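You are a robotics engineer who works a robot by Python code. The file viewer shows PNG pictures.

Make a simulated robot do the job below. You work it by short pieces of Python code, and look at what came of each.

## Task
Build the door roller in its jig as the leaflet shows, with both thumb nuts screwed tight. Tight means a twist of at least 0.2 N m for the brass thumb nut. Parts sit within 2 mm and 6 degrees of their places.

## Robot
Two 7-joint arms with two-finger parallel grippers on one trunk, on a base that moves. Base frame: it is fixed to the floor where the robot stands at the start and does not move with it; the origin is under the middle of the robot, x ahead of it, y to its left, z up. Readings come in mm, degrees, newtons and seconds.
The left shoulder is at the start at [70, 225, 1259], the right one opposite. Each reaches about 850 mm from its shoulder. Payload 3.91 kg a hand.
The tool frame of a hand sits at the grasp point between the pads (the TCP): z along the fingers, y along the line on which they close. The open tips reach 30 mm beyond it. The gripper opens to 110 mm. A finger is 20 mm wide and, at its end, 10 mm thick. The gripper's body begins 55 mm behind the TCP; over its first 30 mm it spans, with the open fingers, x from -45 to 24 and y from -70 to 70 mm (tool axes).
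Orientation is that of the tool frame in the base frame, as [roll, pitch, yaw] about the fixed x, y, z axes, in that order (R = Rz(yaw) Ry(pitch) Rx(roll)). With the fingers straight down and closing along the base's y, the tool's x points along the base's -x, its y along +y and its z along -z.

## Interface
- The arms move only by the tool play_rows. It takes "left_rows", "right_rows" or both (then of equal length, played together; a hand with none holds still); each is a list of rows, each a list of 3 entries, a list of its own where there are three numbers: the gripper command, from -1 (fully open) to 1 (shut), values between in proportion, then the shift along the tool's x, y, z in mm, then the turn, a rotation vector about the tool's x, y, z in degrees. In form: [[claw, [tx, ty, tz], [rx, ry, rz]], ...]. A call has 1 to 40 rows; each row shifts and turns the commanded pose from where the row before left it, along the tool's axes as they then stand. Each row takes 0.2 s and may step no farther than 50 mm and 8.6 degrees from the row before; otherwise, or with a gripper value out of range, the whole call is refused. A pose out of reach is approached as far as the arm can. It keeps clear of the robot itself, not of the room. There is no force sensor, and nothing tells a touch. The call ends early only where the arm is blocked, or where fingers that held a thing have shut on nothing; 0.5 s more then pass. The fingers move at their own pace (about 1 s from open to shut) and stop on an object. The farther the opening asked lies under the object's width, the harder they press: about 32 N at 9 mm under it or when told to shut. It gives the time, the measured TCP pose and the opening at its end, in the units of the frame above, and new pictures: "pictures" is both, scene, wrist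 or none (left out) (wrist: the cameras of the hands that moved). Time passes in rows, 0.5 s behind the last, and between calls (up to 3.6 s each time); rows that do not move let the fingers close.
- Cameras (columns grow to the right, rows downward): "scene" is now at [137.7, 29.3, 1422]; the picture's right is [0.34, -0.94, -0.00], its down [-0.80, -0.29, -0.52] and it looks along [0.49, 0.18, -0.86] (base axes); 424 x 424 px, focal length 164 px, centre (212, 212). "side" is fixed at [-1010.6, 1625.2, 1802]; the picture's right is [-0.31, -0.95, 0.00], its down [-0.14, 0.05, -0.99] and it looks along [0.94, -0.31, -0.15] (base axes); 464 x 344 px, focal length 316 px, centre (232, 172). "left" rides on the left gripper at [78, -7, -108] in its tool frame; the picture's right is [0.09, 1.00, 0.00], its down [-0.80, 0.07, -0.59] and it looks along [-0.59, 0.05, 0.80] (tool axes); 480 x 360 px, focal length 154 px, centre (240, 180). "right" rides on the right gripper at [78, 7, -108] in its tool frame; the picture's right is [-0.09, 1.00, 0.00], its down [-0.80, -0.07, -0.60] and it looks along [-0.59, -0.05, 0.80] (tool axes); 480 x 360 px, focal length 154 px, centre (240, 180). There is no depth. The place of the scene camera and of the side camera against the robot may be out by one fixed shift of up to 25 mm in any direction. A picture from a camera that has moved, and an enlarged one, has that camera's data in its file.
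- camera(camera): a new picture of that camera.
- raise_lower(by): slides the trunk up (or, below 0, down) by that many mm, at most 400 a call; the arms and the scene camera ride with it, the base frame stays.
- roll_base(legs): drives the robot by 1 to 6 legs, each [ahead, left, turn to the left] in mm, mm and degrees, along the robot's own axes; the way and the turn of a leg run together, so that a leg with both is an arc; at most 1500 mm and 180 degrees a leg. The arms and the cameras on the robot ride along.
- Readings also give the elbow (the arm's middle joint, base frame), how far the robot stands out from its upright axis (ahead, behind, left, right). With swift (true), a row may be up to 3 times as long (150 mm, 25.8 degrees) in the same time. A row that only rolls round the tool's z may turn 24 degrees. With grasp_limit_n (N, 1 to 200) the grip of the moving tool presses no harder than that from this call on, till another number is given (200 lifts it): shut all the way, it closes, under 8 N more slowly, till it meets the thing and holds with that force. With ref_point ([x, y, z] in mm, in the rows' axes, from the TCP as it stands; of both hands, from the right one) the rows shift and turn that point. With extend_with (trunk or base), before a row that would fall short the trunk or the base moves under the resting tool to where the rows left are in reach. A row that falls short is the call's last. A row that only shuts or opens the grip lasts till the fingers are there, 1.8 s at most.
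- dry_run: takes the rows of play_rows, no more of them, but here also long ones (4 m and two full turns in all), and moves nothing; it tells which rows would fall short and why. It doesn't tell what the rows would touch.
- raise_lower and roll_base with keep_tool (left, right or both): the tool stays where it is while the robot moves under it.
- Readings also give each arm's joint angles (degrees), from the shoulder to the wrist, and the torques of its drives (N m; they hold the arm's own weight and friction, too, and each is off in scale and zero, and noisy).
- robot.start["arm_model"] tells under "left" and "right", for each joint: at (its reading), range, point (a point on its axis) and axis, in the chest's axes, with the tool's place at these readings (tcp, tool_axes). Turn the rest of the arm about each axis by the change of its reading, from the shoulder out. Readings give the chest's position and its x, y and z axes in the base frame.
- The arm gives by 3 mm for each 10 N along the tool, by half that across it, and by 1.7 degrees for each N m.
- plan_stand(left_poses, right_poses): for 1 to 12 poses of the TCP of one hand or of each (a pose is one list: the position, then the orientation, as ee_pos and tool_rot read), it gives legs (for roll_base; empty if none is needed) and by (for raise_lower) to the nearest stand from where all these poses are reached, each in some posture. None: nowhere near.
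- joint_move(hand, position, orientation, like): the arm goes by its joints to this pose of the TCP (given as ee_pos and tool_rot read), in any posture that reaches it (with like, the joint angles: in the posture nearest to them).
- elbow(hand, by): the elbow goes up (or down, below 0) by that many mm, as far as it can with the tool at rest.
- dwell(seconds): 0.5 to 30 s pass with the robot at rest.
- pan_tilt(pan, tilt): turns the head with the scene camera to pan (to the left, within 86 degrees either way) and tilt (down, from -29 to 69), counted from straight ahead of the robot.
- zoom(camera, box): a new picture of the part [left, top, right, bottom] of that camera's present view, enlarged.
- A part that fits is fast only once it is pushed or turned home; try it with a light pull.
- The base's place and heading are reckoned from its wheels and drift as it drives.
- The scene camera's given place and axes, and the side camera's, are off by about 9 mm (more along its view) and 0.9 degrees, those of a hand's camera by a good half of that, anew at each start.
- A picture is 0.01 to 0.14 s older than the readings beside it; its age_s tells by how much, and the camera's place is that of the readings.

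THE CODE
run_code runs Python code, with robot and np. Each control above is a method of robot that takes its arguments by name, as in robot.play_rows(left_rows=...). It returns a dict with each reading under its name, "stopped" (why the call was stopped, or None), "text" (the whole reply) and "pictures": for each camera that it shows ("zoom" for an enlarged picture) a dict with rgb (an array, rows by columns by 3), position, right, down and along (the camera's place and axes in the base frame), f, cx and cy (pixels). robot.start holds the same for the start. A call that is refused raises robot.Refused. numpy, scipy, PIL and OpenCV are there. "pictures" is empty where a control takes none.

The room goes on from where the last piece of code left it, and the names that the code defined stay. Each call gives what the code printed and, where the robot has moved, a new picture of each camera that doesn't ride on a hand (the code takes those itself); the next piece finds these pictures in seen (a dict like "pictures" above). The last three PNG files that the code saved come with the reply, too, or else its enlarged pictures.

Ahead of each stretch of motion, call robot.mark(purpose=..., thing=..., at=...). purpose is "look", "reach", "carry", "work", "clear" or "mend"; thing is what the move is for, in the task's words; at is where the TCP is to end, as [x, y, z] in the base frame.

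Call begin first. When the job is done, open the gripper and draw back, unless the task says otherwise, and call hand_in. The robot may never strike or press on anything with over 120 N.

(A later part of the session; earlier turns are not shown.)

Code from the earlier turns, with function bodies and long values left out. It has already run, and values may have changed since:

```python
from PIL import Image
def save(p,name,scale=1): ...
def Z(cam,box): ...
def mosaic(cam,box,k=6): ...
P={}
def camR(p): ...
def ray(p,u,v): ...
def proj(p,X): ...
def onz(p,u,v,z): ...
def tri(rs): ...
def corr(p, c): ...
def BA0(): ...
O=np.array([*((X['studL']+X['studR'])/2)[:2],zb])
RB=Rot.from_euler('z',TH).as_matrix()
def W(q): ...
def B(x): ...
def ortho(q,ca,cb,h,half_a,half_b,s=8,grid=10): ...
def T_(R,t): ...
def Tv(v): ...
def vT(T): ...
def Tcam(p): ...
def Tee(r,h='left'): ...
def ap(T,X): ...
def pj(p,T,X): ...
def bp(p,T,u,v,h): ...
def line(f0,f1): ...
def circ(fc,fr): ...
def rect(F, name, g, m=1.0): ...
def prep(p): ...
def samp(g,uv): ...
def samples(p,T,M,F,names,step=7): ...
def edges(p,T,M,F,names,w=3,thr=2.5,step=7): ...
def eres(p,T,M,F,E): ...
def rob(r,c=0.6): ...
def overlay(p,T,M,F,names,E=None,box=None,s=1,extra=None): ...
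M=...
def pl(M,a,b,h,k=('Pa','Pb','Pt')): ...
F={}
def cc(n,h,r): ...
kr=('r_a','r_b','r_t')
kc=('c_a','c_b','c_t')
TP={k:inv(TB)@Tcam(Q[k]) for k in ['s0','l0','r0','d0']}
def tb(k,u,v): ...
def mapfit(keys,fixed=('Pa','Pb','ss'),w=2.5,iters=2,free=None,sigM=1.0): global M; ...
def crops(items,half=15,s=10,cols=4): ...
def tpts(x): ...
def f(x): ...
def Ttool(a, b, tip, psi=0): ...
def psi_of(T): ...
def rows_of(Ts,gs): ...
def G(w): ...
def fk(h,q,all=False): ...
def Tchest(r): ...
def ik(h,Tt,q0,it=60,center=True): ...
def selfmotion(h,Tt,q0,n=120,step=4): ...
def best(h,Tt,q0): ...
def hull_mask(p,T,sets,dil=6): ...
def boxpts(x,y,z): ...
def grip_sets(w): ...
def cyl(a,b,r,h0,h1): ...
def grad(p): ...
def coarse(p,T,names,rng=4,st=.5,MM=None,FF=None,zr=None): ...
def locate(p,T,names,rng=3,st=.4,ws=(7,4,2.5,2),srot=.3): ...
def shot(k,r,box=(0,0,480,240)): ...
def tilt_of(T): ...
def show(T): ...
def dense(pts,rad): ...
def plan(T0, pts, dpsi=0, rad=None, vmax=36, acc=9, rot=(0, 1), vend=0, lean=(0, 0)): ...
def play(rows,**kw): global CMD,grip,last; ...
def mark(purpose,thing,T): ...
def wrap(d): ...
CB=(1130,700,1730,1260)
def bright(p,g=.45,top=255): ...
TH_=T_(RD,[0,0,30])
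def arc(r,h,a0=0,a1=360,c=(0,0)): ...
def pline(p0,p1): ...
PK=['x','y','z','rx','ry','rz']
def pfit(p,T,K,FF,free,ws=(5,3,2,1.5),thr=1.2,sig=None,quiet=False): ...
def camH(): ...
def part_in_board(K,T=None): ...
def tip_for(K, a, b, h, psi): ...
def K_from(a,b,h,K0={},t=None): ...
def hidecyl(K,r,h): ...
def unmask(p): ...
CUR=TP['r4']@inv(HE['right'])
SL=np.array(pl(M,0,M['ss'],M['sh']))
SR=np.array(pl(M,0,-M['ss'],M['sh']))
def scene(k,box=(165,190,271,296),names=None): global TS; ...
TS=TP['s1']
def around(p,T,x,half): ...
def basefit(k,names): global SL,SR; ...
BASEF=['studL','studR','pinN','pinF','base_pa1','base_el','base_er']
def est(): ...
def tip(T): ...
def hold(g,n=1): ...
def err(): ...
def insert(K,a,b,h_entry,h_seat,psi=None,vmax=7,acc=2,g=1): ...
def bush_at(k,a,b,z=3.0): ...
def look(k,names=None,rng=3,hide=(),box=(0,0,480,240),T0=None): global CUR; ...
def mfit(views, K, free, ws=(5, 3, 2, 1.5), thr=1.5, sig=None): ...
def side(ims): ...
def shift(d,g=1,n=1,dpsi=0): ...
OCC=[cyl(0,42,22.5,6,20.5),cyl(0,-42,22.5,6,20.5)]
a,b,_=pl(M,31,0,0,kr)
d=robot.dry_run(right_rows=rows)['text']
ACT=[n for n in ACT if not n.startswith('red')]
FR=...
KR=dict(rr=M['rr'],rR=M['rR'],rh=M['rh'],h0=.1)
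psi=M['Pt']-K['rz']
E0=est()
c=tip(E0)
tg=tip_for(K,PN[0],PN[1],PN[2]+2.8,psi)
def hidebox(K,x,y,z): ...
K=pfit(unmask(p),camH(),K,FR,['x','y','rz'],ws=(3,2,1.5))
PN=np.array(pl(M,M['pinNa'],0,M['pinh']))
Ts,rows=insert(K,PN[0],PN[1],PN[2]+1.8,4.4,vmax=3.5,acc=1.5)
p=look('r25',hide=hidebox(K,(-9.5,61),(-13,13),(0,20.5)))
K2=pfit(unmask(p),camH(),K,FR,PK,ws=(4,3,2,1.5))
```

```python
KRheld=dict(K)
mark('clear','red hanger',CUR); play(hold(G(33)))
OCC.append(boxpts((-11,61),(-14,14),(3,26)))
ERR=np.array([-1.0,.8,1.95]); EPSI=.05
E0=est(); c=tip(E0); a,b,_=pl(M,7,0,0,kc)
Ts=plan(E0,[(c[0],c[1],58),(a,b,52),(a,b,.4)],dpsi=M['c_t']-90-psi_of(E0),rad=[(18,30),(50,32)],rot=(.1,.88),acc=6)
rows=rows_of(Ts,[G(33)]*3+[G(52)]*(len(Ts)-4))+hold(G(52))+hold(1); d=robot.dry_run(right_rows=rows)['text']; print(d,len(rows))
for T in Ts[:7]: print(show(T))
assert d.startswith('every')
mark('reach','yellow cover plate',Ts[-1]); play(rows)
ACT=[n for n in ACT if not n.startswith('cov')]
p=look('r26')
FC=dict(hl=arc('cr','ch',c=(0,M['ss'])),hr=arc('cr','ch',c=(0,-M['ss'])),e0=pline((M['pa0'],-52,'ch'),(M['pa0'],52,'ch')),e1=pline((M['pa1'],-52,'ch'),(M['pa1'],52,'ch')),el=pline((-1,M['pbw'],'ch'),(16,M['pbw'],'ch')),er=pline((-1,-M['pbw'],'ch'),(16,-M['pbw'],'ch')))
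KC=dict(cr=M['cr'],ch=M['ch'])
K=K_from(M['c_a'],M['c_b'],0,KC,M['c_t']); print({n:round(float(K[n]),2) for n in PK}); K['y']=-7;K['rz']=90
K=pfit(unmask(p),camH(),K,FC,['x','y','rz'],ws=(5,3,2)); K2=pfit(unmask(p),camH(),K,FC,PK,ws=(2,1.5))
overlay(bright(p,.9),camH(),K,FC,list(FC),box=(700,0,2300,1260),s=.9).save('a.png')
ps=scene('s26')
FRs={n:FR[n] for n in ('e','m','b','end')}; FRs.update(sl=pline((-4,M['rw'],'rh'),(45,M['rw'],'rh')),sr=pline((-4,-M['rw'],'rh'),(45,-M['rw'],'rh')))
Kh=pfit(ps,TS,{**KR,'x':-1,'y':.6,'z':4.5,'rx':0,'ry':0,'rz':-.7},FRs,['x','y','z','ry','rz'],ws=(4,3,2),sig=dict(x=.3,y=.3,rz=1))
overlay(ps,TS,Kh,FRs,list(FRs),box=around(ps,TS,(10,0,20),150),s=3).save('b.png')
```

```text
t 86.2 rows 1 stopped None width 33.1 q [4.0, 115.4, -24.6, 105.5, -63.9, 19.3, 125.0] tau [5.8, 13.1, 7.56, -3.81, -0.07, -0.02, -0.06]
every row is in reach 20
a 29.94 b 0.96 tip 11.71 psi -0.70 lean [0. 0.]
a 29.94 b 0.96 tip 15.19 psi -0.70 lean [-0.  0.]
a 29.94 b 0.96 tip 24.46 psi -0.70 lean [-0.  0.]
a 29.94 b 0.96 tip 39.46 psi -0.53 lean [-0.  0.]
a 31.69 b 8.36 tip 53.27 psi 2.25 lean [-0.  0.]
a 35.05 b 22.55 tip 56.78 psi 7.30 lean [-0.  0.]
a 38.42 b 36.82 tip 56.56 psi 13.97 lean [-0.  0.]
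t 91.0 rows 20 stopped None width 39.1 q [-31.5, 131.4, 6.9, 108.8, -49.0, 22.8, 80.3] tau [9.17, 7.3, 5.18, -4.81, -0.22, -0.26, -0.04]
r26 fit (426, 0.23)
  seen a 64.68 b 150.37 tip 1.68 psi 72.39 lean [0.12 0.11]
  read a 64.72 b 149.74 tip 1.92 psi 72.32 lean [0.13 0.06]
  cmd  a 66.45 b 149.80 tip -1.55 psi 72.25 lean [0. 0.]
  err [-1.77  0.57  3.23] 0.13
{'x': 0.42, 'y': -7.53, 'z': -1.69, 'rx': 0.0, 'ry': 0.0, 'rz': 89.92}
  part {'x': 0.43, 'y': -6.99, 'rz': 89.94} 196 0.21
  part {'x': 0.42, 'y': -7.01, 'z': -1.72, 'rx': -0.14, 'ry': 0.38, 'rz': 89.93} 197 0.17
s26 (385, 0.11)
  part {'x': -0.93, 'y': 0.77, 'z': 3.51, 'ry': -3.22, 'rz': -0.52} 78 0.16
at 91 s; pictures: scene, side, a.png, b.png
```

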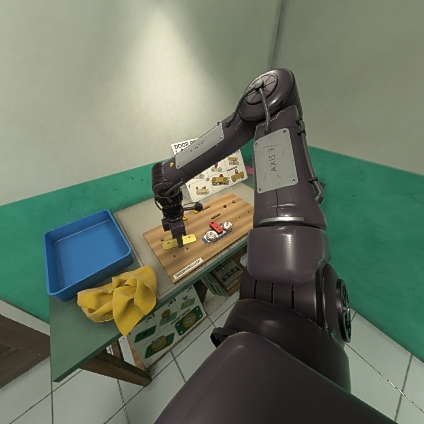

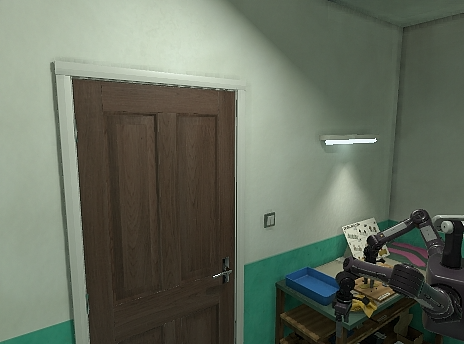

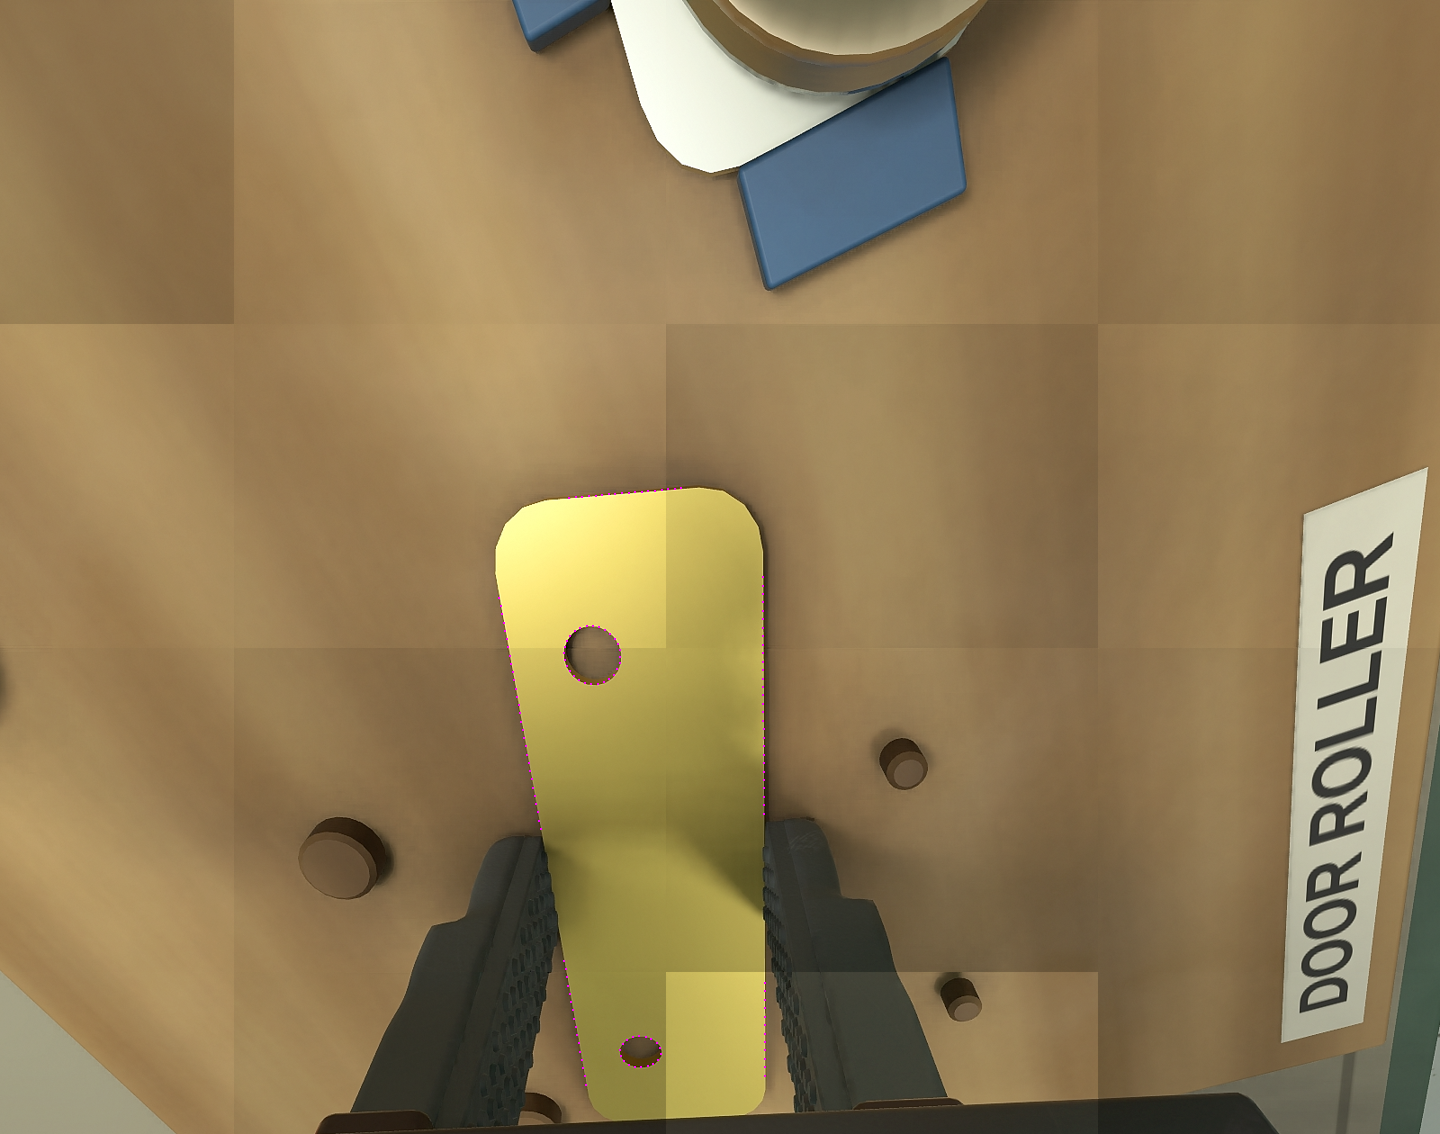

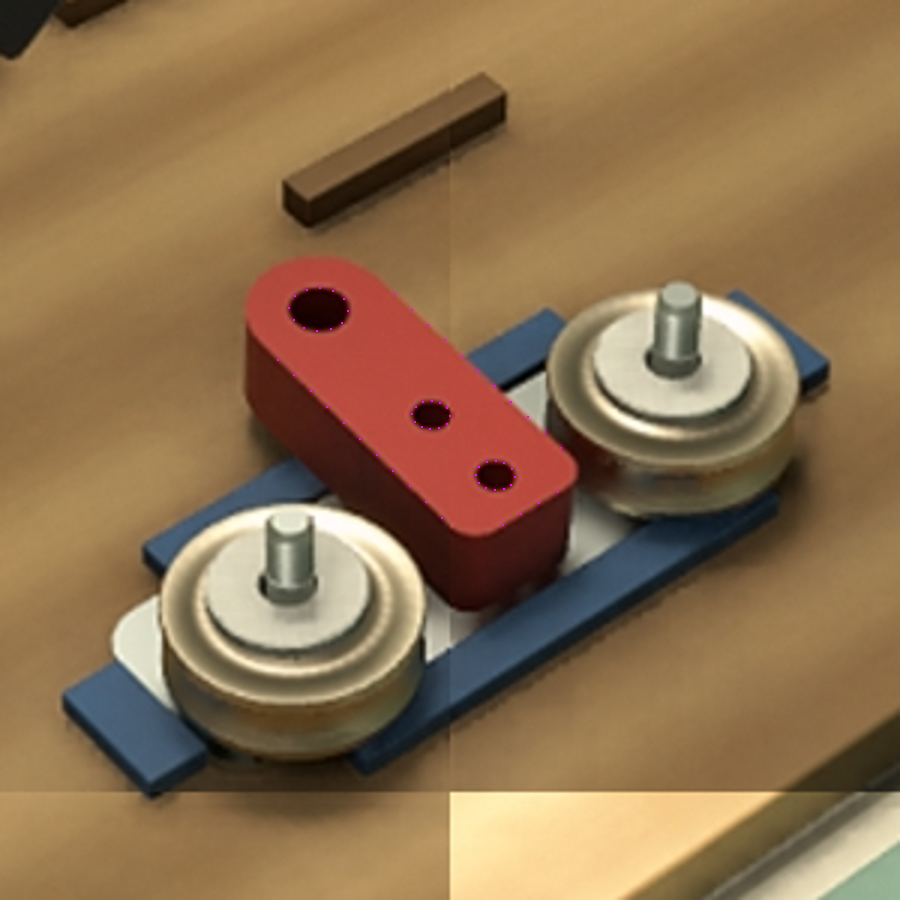

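```python
mid=(SL+SR)/2; psi=M['Pt']-K['rz']+360
ERR=np.array([-1.2,.3,1.7]); E0=est(); c=tip(E0); tg=tip_for(K,mid[0],mid[1],mid[2]+3.5,psi)
Ts=plan(E0,[(c[0],c[1],57),(tg[0],tg[1],57),tg],dpsi=psi-psi_of(E0),rad=[(36,40),(25,11)],rot=(.06,.96),vmax=30,acc=6)
rows=rows_of(Ts,[1]*(len(Ts)-1)); d=robot.dry_run(right_rows=rows)['text']; print(d,len(rows)); assert d.startswith('every')
mark('carry','yellow cover plate onto the studs',Ts[-1]); play(rows)
p=look('r27',hide=hidebox(K,(-13.5,27.5),(-64,64),(0,3.5)))
K=pfit(unmask(p),camH(),K,FC,['x','y','rz'],ws=(4,3,2,1.5)); K2=pfit(unmask(p),camH(),K,FC,PK,ws=(2,1.5)); Tp=part_in_board(K2); print(vT(Tp)); print(ap(Tp,[[0,M['ss'],0],[0,-M['ss'],0]]),SL,SR)
overlay(bright(p,.9),TP['r27'],M,F,ACT+BASEF,box=(800,300,2000,1260),s=1.2).save('a.png')
```

```text
every row is in reach 31
t 97.7 rows 31 stopped None width 39.1 q [2.7, 132.7, -32.3, 113.8, -47.3, 28.4, -137.3] tau [5.81, 12.42, 5.9, -4.99, 0.07, -0.15, -0.03]
r27 fit (316, 0.2)
  seen a 6.21 b 0.49 tip 44.49 psi -90.61 lean [-0.11 -0.14]
  read a 6.78 b 0.21 tip 43.52 psi -90.58 lean [-0.2 -0.1]
  cmd  a 8.07 b 0.64 tip 42.87 psi -90.66 lean [0. 0.]
  err [-1.86 -0.15  1.62] 0.05
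  part {'x': 0.42, 'y': -7.0, 'rz': 89.94} 197 0.19
  part {'x': 0.4, 'y': -7.01, 'z': -1.72, 'rx': -0.02, 'ry': 0.29, 'rz': 89.93} 197 0.18
[-0.8   0.16 42.79  0.03  0.3  -0.67]
[[ -0.31  42.06  42.81]
 [ -1.29 -41.73  42.78]] [ 0.49 42.43 39.38] [ -0.49 -41.37  39.38]
at 98 s; pictures: scene, side, a.png
```

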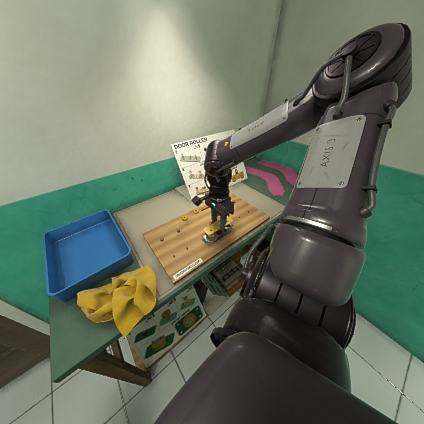

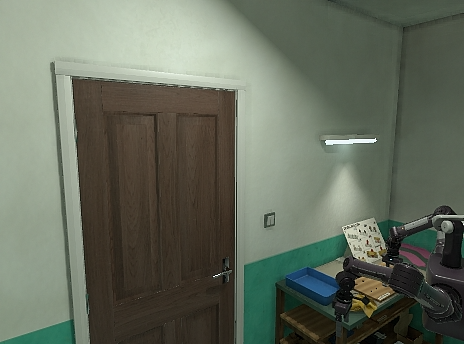

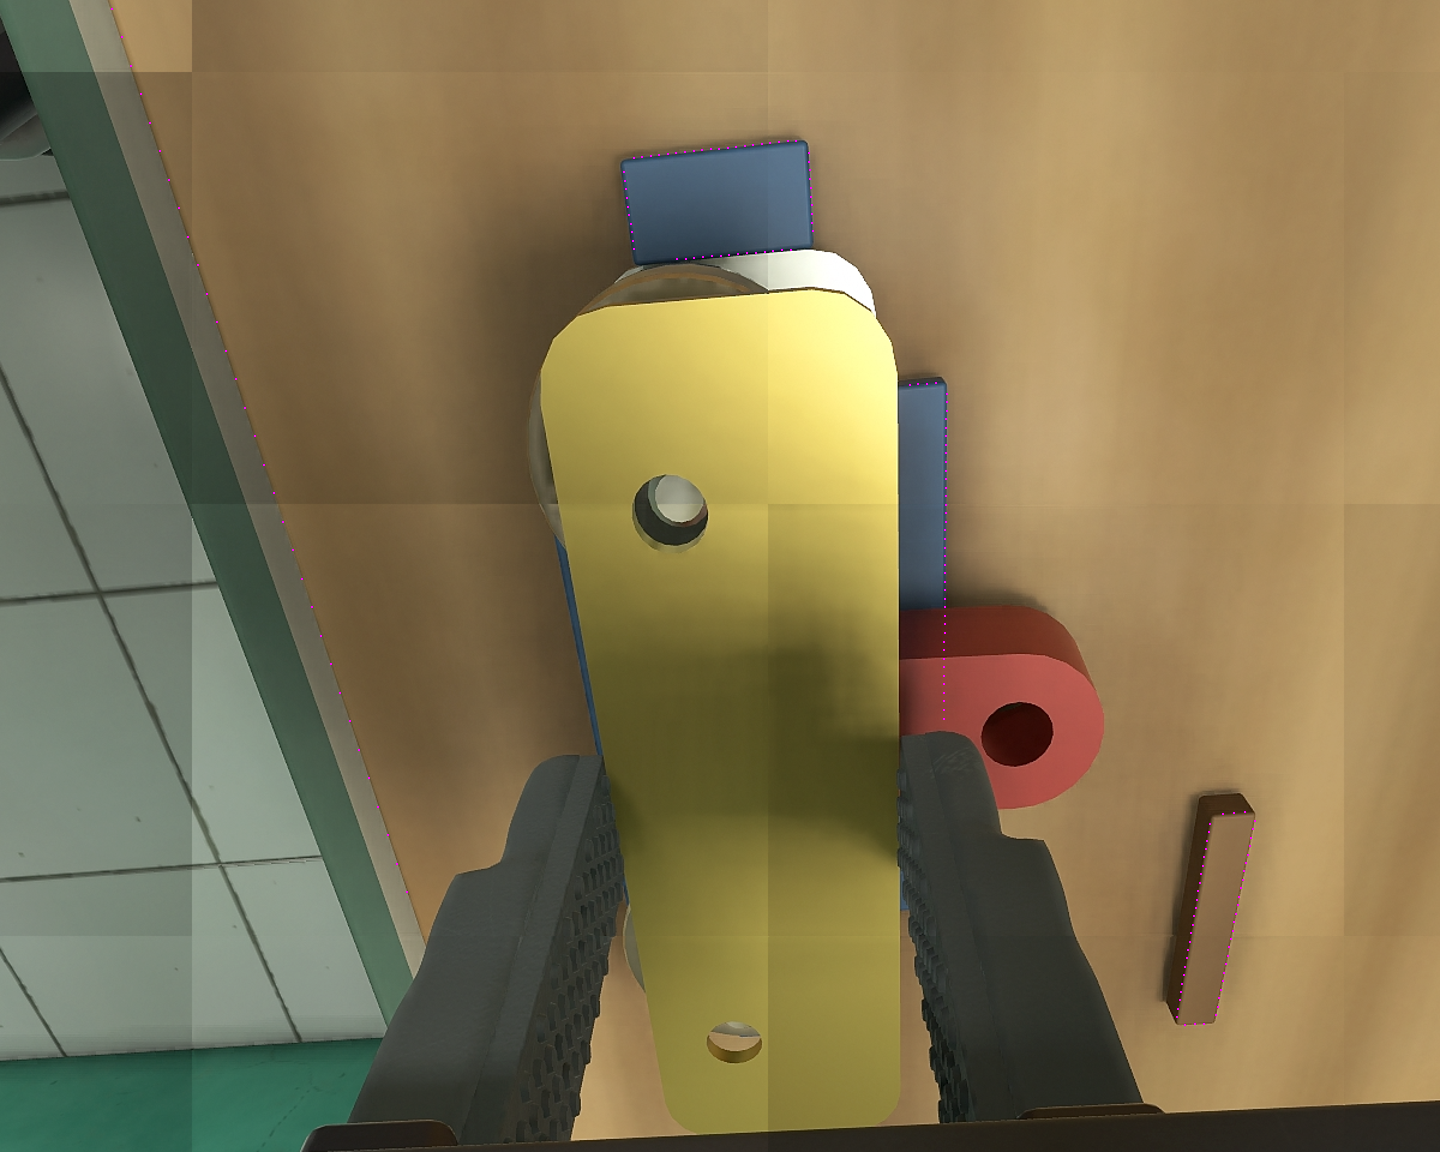

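```python
ERR=np.array([-1.65,0,1.9]); mid=(SL+SR)/2
Ts,rows=insert(K,mid[0],mid[1],mid[2]+2.2,25.2,vmax=3.5,acc=1.5)
mark('carry','yellow cover plate onto the studs',Ts[-1]); play(rows)
p=look('r28',hide=hidebox(K,(-13.5,27.5),(-64,64),(0,3.5)))
K2=pfit(unmask(p),camH(),K,FC,PK,ws=(4,3,2,1.5)); Tp=part_in_board(K2); print(vT(Tp)); print(ap(Tp,[[0,M['ss'],0],[0,-M['ss'],0]]),SL,SR)
overlay(bright(unmask(p),.9),TP['r28'],M,F,['studL','studR'],box=(800,300,2000,1260),s=1.2).save('a.png')
# the nuts' flats, from a picture already taken
def ngon(R,h):
    return {'e%d'%i:dict(fn=(lambda K,t,i=i:ap(Tv(np.array([K[n] for n in PK])),np.stack([K[R]*np.cos(np.radians(30*i))-(t-.5)*4.8*np.sin(np.radians(30*i)),K[R]*np.sin(np.radians(30*i))+(t-.5)*4.8*np.cos(np.radians(30*i)),K[h]+0*t],-1))),closed=False) for i in range(12)}
FN=ngon('af','nh'); FN['i']=arc('ri','nh')
side([ortho({**P['r23'],**dict(zip(('right','down','along'),(T_(RB,O)@TP['r23'])[:3,:3].T)),'position':(T_(RB,O)@TP['r23'])[:3,3]},M['n1_a'],M['n1_b'],M['nh'],20,20,18,5),
      ortho({**P['r1'],**dict(zip(('right','down','along'),(T_(RB,O)@TP['r1'])[:3,:3].T)),'position':(T_(RB,O)@TP['r1'])[:3,3]},M['n2_a'],M['n2_b'],M['nh'],20,20,18,5)]).save('b.png')
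save(bright(Z('scene',[178,208,206,230]),.7),'c.png',2)
```

```text
t 99.5 rows 8 stopped None width 39.1 q [0.6, 130.6, -32.0, 113.2, -46.3, 26.2, -137.0] tau [5.77, 12.12, 5.54, -5.23, 0.14, -0.07, -0.08]
r28 fit (344, 0.26)
  seen a 7.52 b 1.10 tip 27.00 psi -90.64 lean [-0.09 -0.18]
  read a 8.63 b 1.41 tip 27.52 psi -90.58 lean [-0.2 -0.1]
  cmd  a 8.66 b 0.87 tip 24.99 psi -90.66 lean [0. 0.]
  err [-1.14  0.22  2.01] 0.02
  part {'x': 0.4, 'y': -7.01, 'z': -1.77, 'rx': 0.14, 'ry': 0.12, 'rz': 89.92} 174 0.13
[ 0.51  0.77 25.24 -0.02  0.08 -0.71]
[[  1.03  42.67  25.23]
 [ -0.02 -41.12  25.26]] [ 0.49 42.43 39.38] [ -0.49 -41.37  39.38]
at 99 s; pictures: scene, side, a.png, b.png, c.png
```

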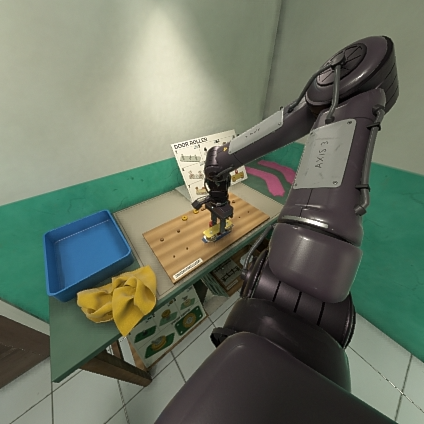

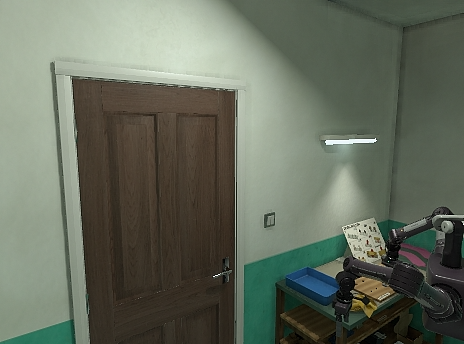

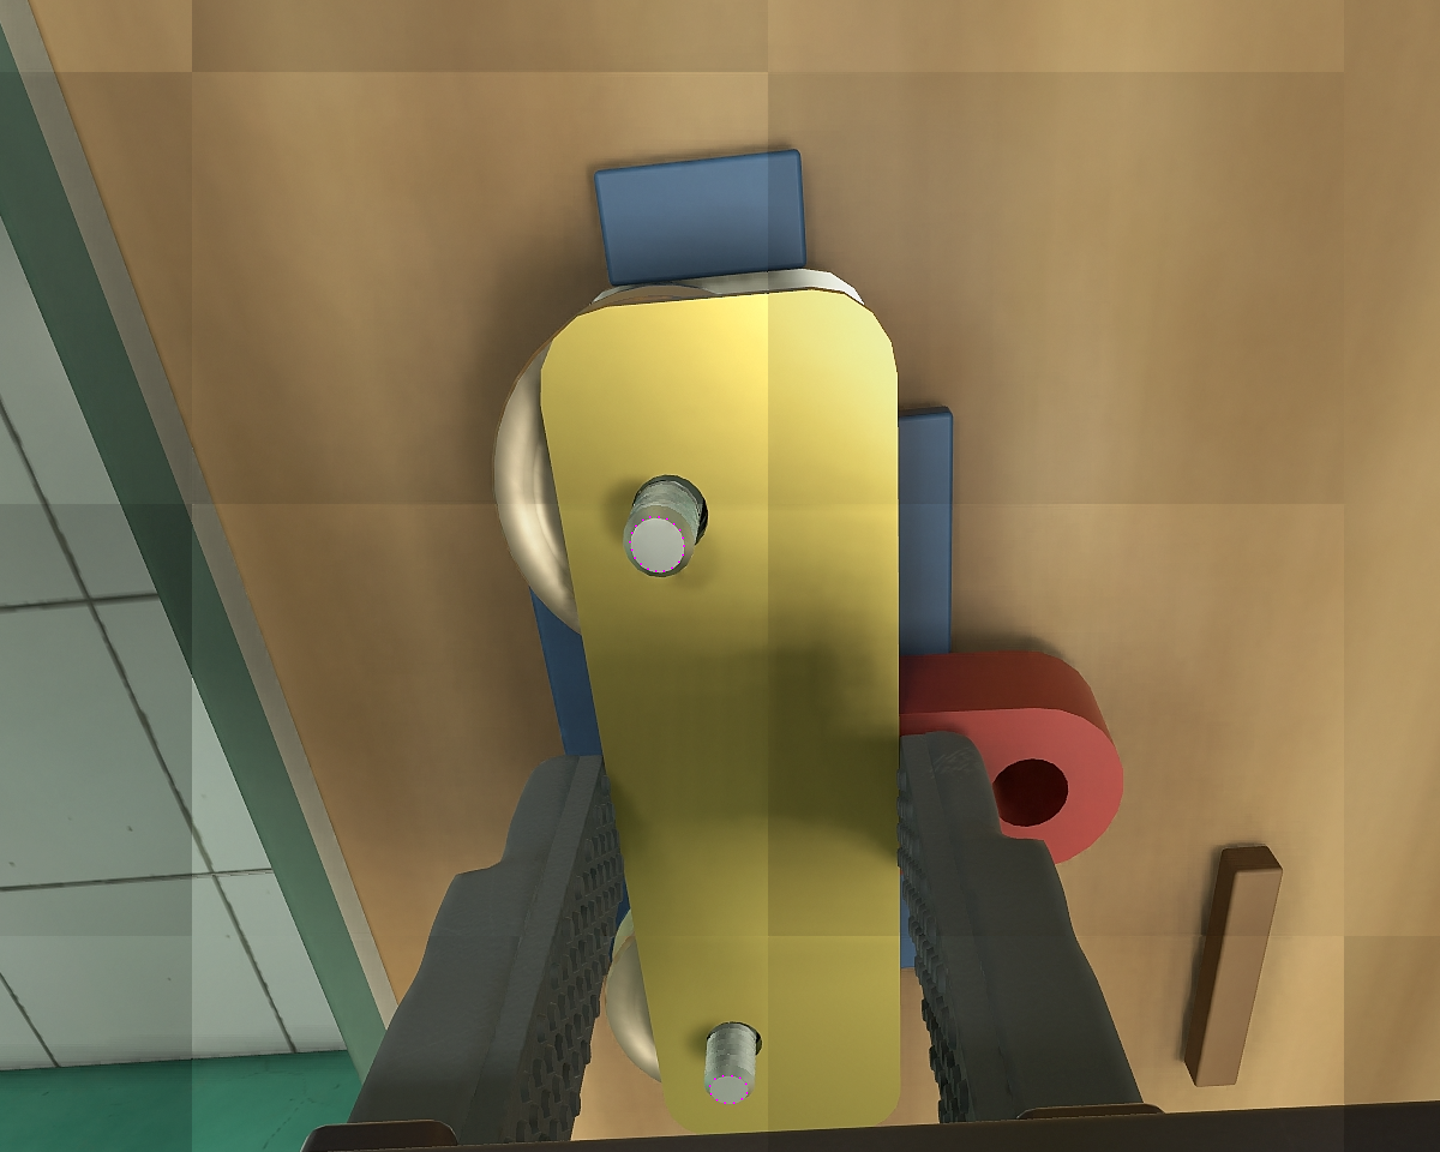

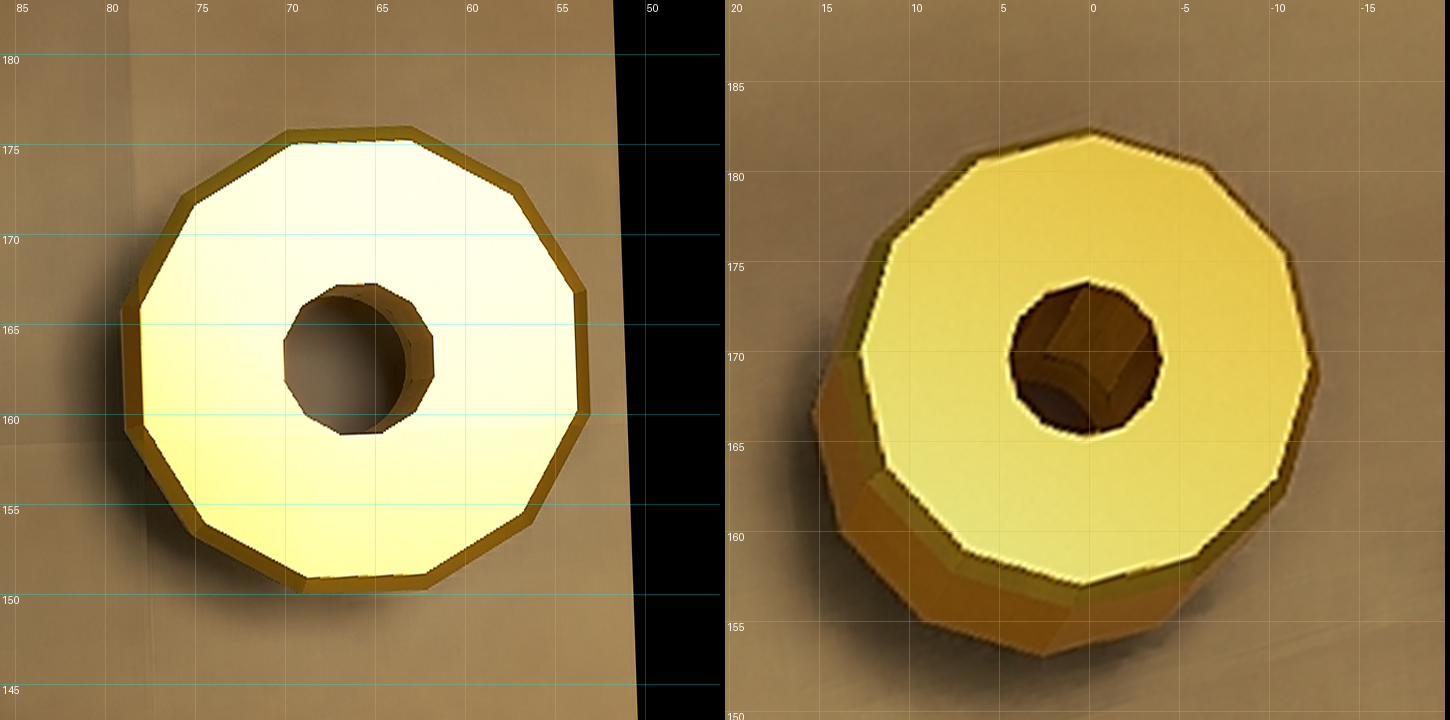

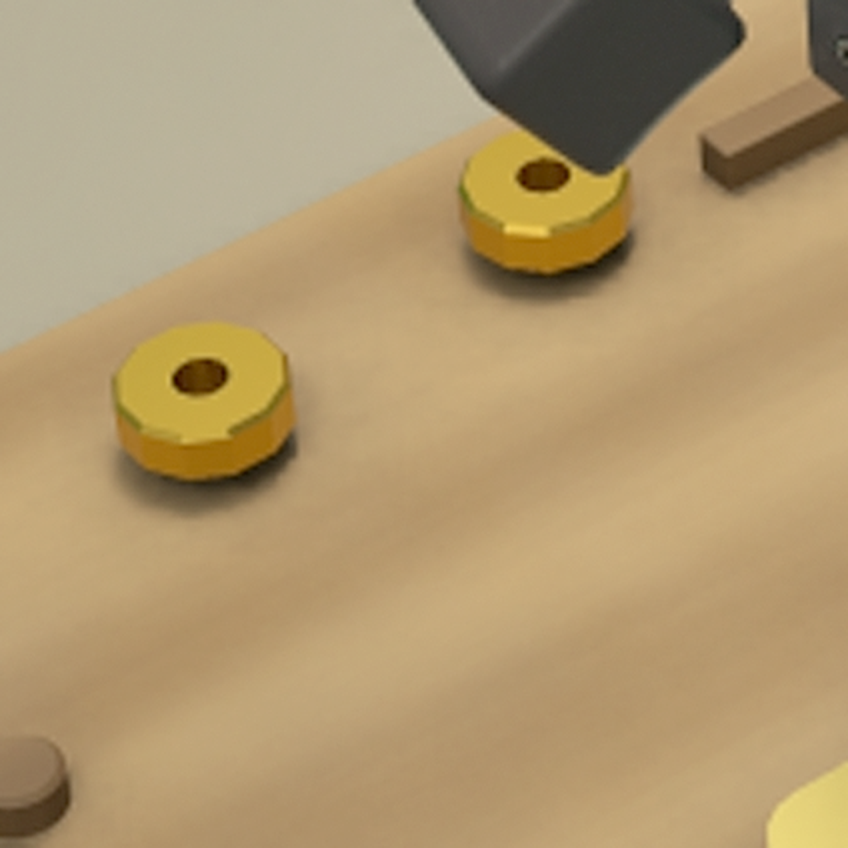

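```python
KN=dict(af=12.1,nh=13.6,ri=4.22)
N1=mfit([(P['r23'],TP['r23'],FN),(P['r1'],TP['r1'],FN)],{**KN,'x':M['n1_a'],'y':M['n1_b'],'z':0,'rx':0,'ry':0,'rz':-2},['x','y','rz','af','ri','nh'],ws=(3,2,1.5))
KN={k:N1[k] for k in KN}
N2=mfit([(P['r1'],TP['r1'],FN)],{**KN,'x':M['n2_a'],'y':M['n2_b'],'z':0,'rx':0,'ry':0,'rz':13.5},['x','y','rz'],ws=(2,1.5))
mark('clear','yellow cover plate',CUR); play(hold(G(48)))
OCC.append(boxpts((-14,28),(-65,65),(24,29)))
ERR=np.array([-1.6,.9,2.1])
E0=est(); c=tip(E0); a,b=N1['x'],N1['y']; psi=270+N1['rz']
Ts=plan(E0,[(c[0],c[1],56),(a,b,50),(a,b,5.2)],dpsi=wrap(psi-psi_of(E0)),rad=[(16,30),(50,28)],rot=(.1,.88),acc=7)
rows=rows_of(Ts,[G(48)]*3+[G(40)]*(len(Ts)-4))+hold(1); d=robot.dry_run(right_rows=rows)['text']; print(d,len(rows)); assert d.startswith('every')
mark('reach','first brass thumb nut',Ts[-1]); play(rows)
ACT=[n for n in ACT if not n.startswith('n1')]
p=look('r29')
K=K_from(a,b,0,KN); print({n:round(float(K[n]),2) for n in PK}); K['y']=0
K=pfit(unmask(p),camH(),K,FN,['x','y','rz'],ws=(3,2,1.5)); K2=pfit(unmask(p),camH(),K,FN,PK,ws=(2,1.5))
overlay(bright(p,.8),camH(),K,FN,list(FN),box=CB,s=1.6).save('a.png')
ps=scene('s29')
Kc=pfit(ps,TS,{**KC,'x':.3,'y':.7,'z':24.3,'rx':0,'ry':-2,'rz':-.7},FC,PK,ws=(4,3,2),sig=dict(x=.3,y=.3,rz=1))
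overlay(ps,TS,Kc,FC,list(FC),box=around(ps,TS,(10,0,20),150),s=3).save('b.png')
```

```text
part {'x': 163.07, 'y': 65.9, 'rz': 1.91, 'af': 12.06, 'ri': 4.22, 'nh': 13.43} 270 0.12
  part {'x': 169.6, 'y': 0.2, 'rz': 13.42} 80 0.11
t 100.2 rows 1 stopped None width 48.2 q [0.6, 130.6, -32.1, 113.1, -46.3, 26.3, -137.1] tau [4.67, 12.72, 5.85, -4.92, -0.12, 0.02, -0.02]
every row is in reach 13
t 104.0 rows 13 stopped None width 25.5 q [-43.6, 136.8, 1.5, 81.2, -40.8, 38.9, -131.4] tau [12.5, 7.71, 4.39, -6.31, 0.06, -0.12, -0.04]
r29 fit (226, 0.19)
  seen a 163.87 b 65.58 tip 5.05 psi -88.28 lean [-0.22  0.16]
  read a 164.62 b 65.50 tip 4.62 psi -88.18 lean [-0.21  0.29]
  cmd  a 164.73 b 64.87 tip 3.10 psi -88.14 lean [0. 0.]
  err [-0.86  0.71  1.95] -0.14
{'x': -0.33, 'y': -0.77, 'z': -5.05, 'rx': 0.0, 'ry': 0.0, 'rz': 0.0}
  part {'x': -0.22, 'y': 0.0, 'rz': -0.22} 93 0.1
  part {'x': -0.25, 'y': -0.02, 'z': -5.03, 'rx': -0.11, 'ry': 0.06, 'rz': -0.23} 92 0.1
s29 (361, 0.12)
  part {'x': 0.36, 'y': 0.76, 'z': 23.8, 'rx': -0.05, 'ry': -2.24, 'rz': -0.79} 123 0.08
at 104 s; pictures: scene, side, a.png, b.png
```

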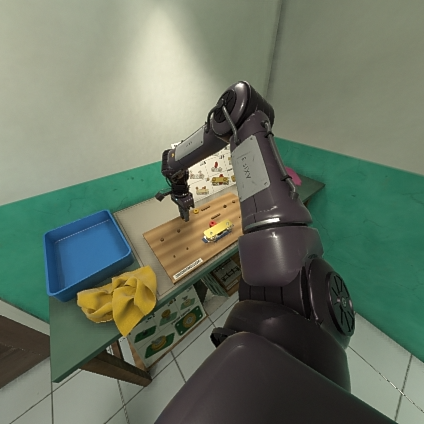

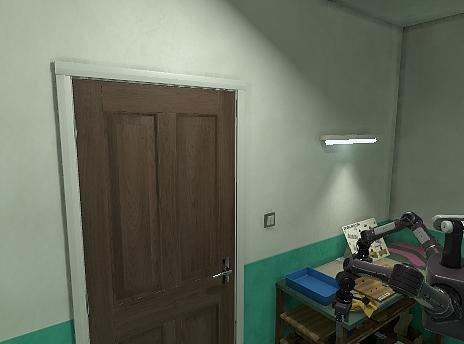

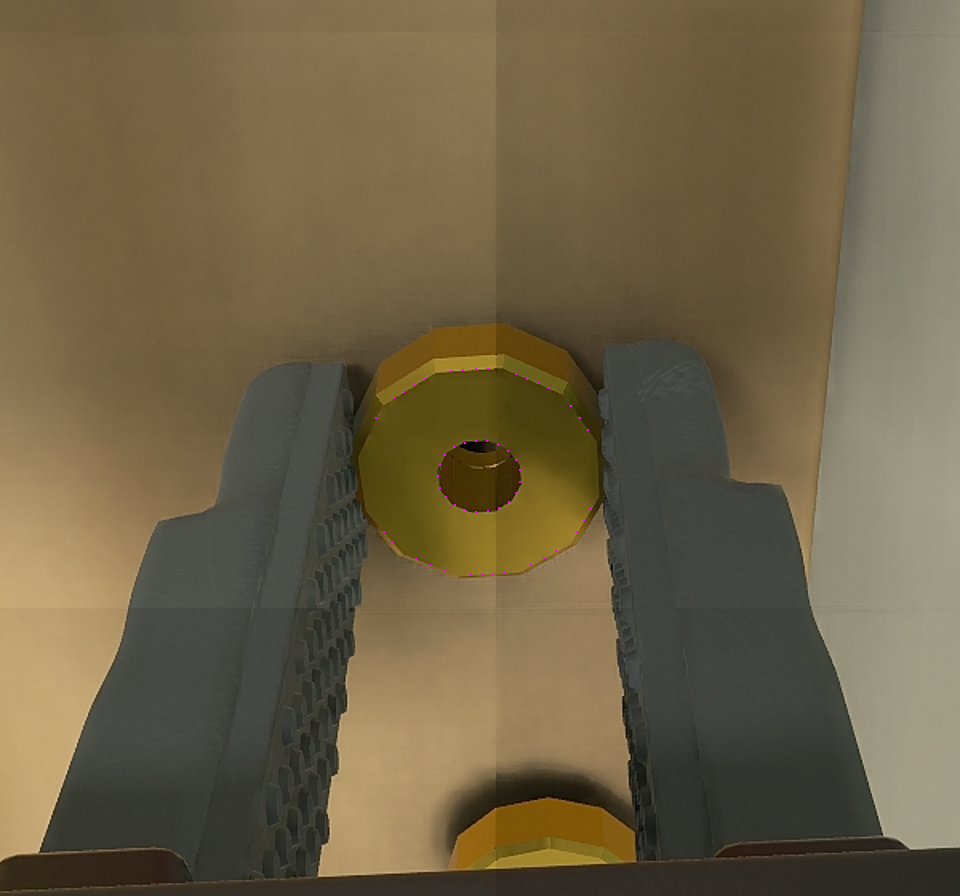

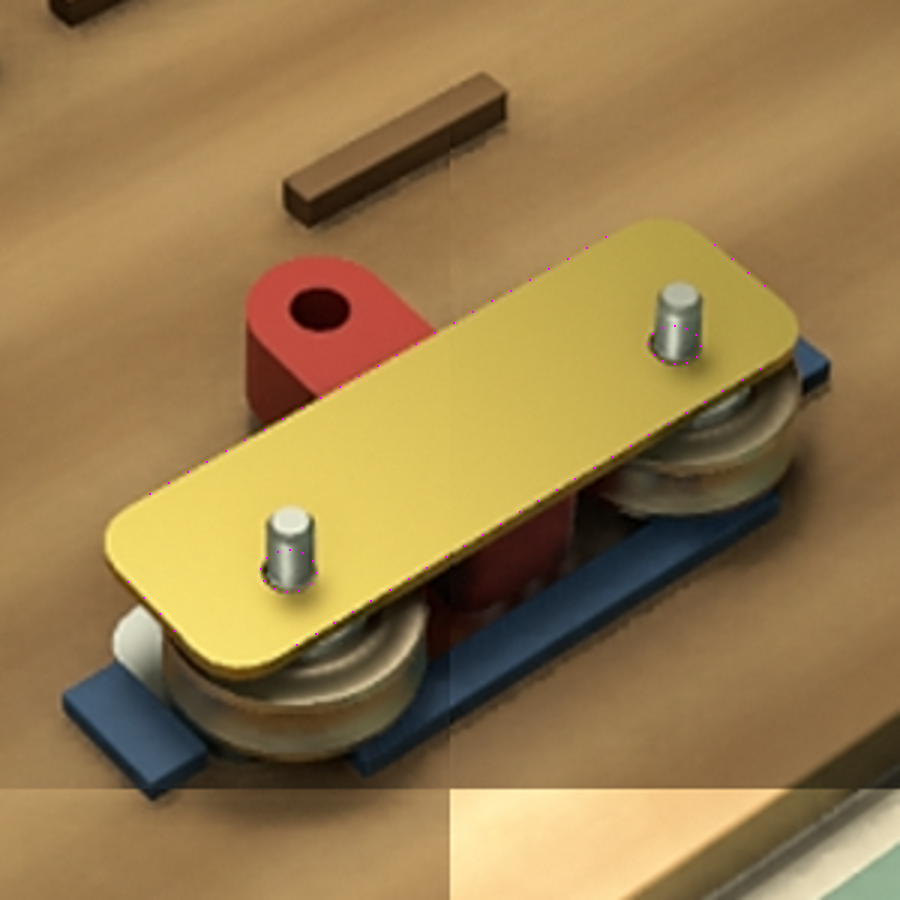

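```python
psi=295; ERR=np.array([-1.4,-.3,1.8]); E0=est(); c=tip(E0); tg=tip_for(K,SL[0],SL[1],SL[2]+2.8,psi)
Ts=plan(E0,[(c[0],c[1],62),(tg[0],tg[1],62),tg],dpsi=wrap(psi-psi_of(E0)),rad=[(42,50),(35,12)],rot=(.1,.85),vmax=30,acc=6)
rows=rows_of(Ts,[1]*(len(Ts)-1)); d=robot.dry_run(right_rows=rows)['text']; print(d,len(rows)); assert d.startswith('every')
mark('carry','first brass thumb nut onto the left stud',Ts[-1]); play(rows)
p=look('r30',hide=hidecyl(K,13.6,13.6))
K=pfit(unmask(p),camH(),K,FN,['x','y','rz'],ws=(3,2,1.5)); print(part_in_board(K)[:3,3],SL)
_=pfit(p,TP['r30'],Kc,FC,PK,ws=(3,2,1.5))
overlay(bright(p,.9),TP['r30'],M,F,ACT+BASEF,s=.6).save('a.png')
```

```text
every row is in reach 13
t 107.5 rows 13 stopped None width 25.5 q [1.8, 133.1, -26.4, 118.7, -48.4, 27.2, -156.0] tau [6.23, 10.52, 5.61, -5.01, 0.12, -0.11, -0.06]
r30 fit (314, 0.18)
  seen a 0.58 b 42.86 tip 47.57 psi -65.36 lean [-0.07 -0.01]
  read a 1.77 b 41.51 tip 46.62 psi -65.38 lean [-0.13  0.05]
  cmd  a 1.96 b 42.67 tip 45.43 psi -65.05 lean [0. 0.]
  err [-1.38  0.19  2.13] -0.31
  part {'x': -0.21, 'y': 0.01, 'rz': -0.34} 92 0.14
[ 0.49 43.05 42.51] [ 0.49 42.43 39.38]
  part {'x': 0.49, 'y': 0.95, 'z': 22.96, 'rx': 1.21, 'ry': -2.79, 'rz': -0.41} 57 0.04
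at 107 s; pictures: scene, side, a.png
```

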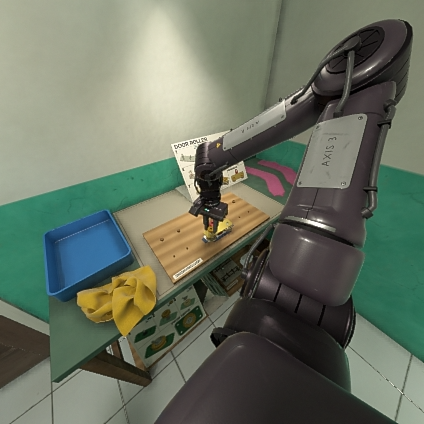

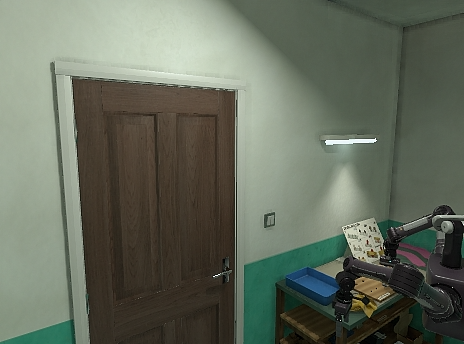

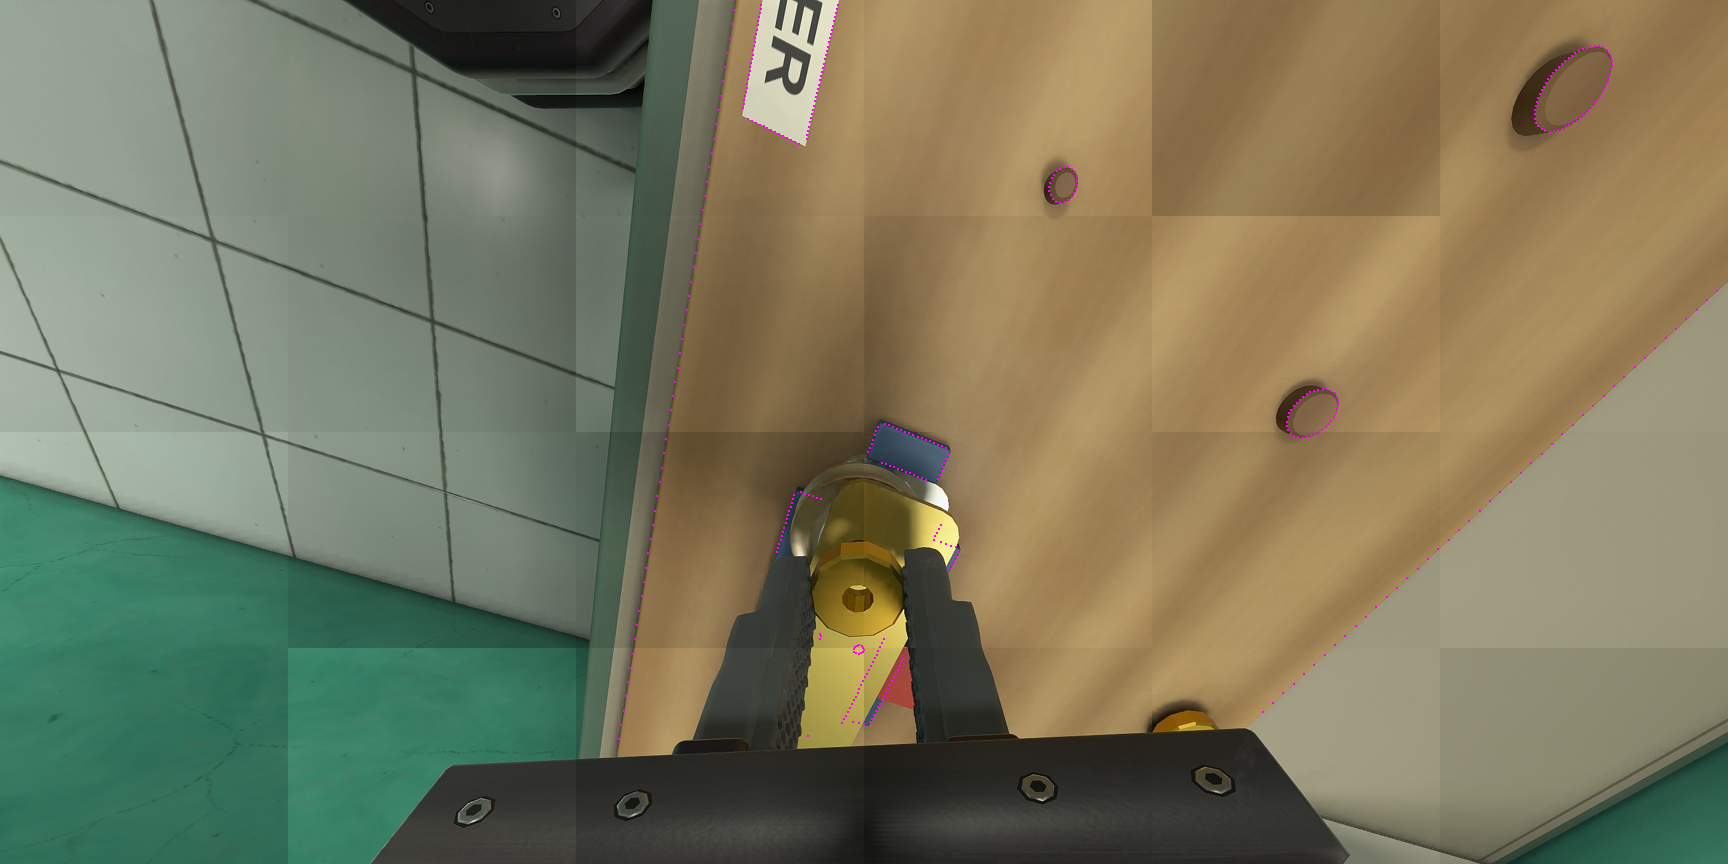

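```python
ERR=np.array([-1.3,.05,2.0]); EPSI=-.2
Ts,rows=insert(K,SL[0],SL[1],SL[2]+2,35.4,vmax=2.5,acc=1.5)
mark('work','first brass thumb nut',Ts[-1]); play(rows)
def nutlook(k,**kw):
    global K2,p
    p=look(k,hide=hidecyl(K,13.6,13.6),**kw)
    K2=pfit(unmask(p),camH(),K,FN,PK,ws=(4,3,2,1.5)); print('  nut',vT(part_in_board(K2)))
    return p
nutlook('r31')
side([overlay(bright(unmask(p),.8),camH(),K2,FN,list(FN),box=CB,s=1.5),Image.fromarray(Z('scene',[195,215,235,255])['rgb']).resize((840,840),Image.BICUBIC)]).save('a.png')
```

```text
t 108.8 rows 5 stopped None width 25.5 q [1.1, 132.5, -26.6, 118.8, -48.0, 26.3, -156.3] tau [4.92, 11.18, 6.39, -4.73, 0.05, -0.04, -0.11]
r31 fit (317, 0.21)
  seen a -0.03 b 42.83 tip 40.99 psi -64.85 lean [-0.1  -0.03]
  read a 0.31 b 41.55 tip 39.52 psi -64.78 lean [-0.13  0.05]
  cmd  a 1.87 b 42.19 tip 38.45 psi -65.05 lean [0. 0.]
  err [-1.9   0.64  2.53] 0.2
  part {'x': -0.39, 'y': 0.05, 'z': -4.85, 'rx': 0.15, 'ry': 0.29, 'rz': -0.24} 93 0.14
  nut [ -0.16  43.2   36.14   0.22   0.24 -65.09]
at 109 s; pictures: scene, side, a.png
```

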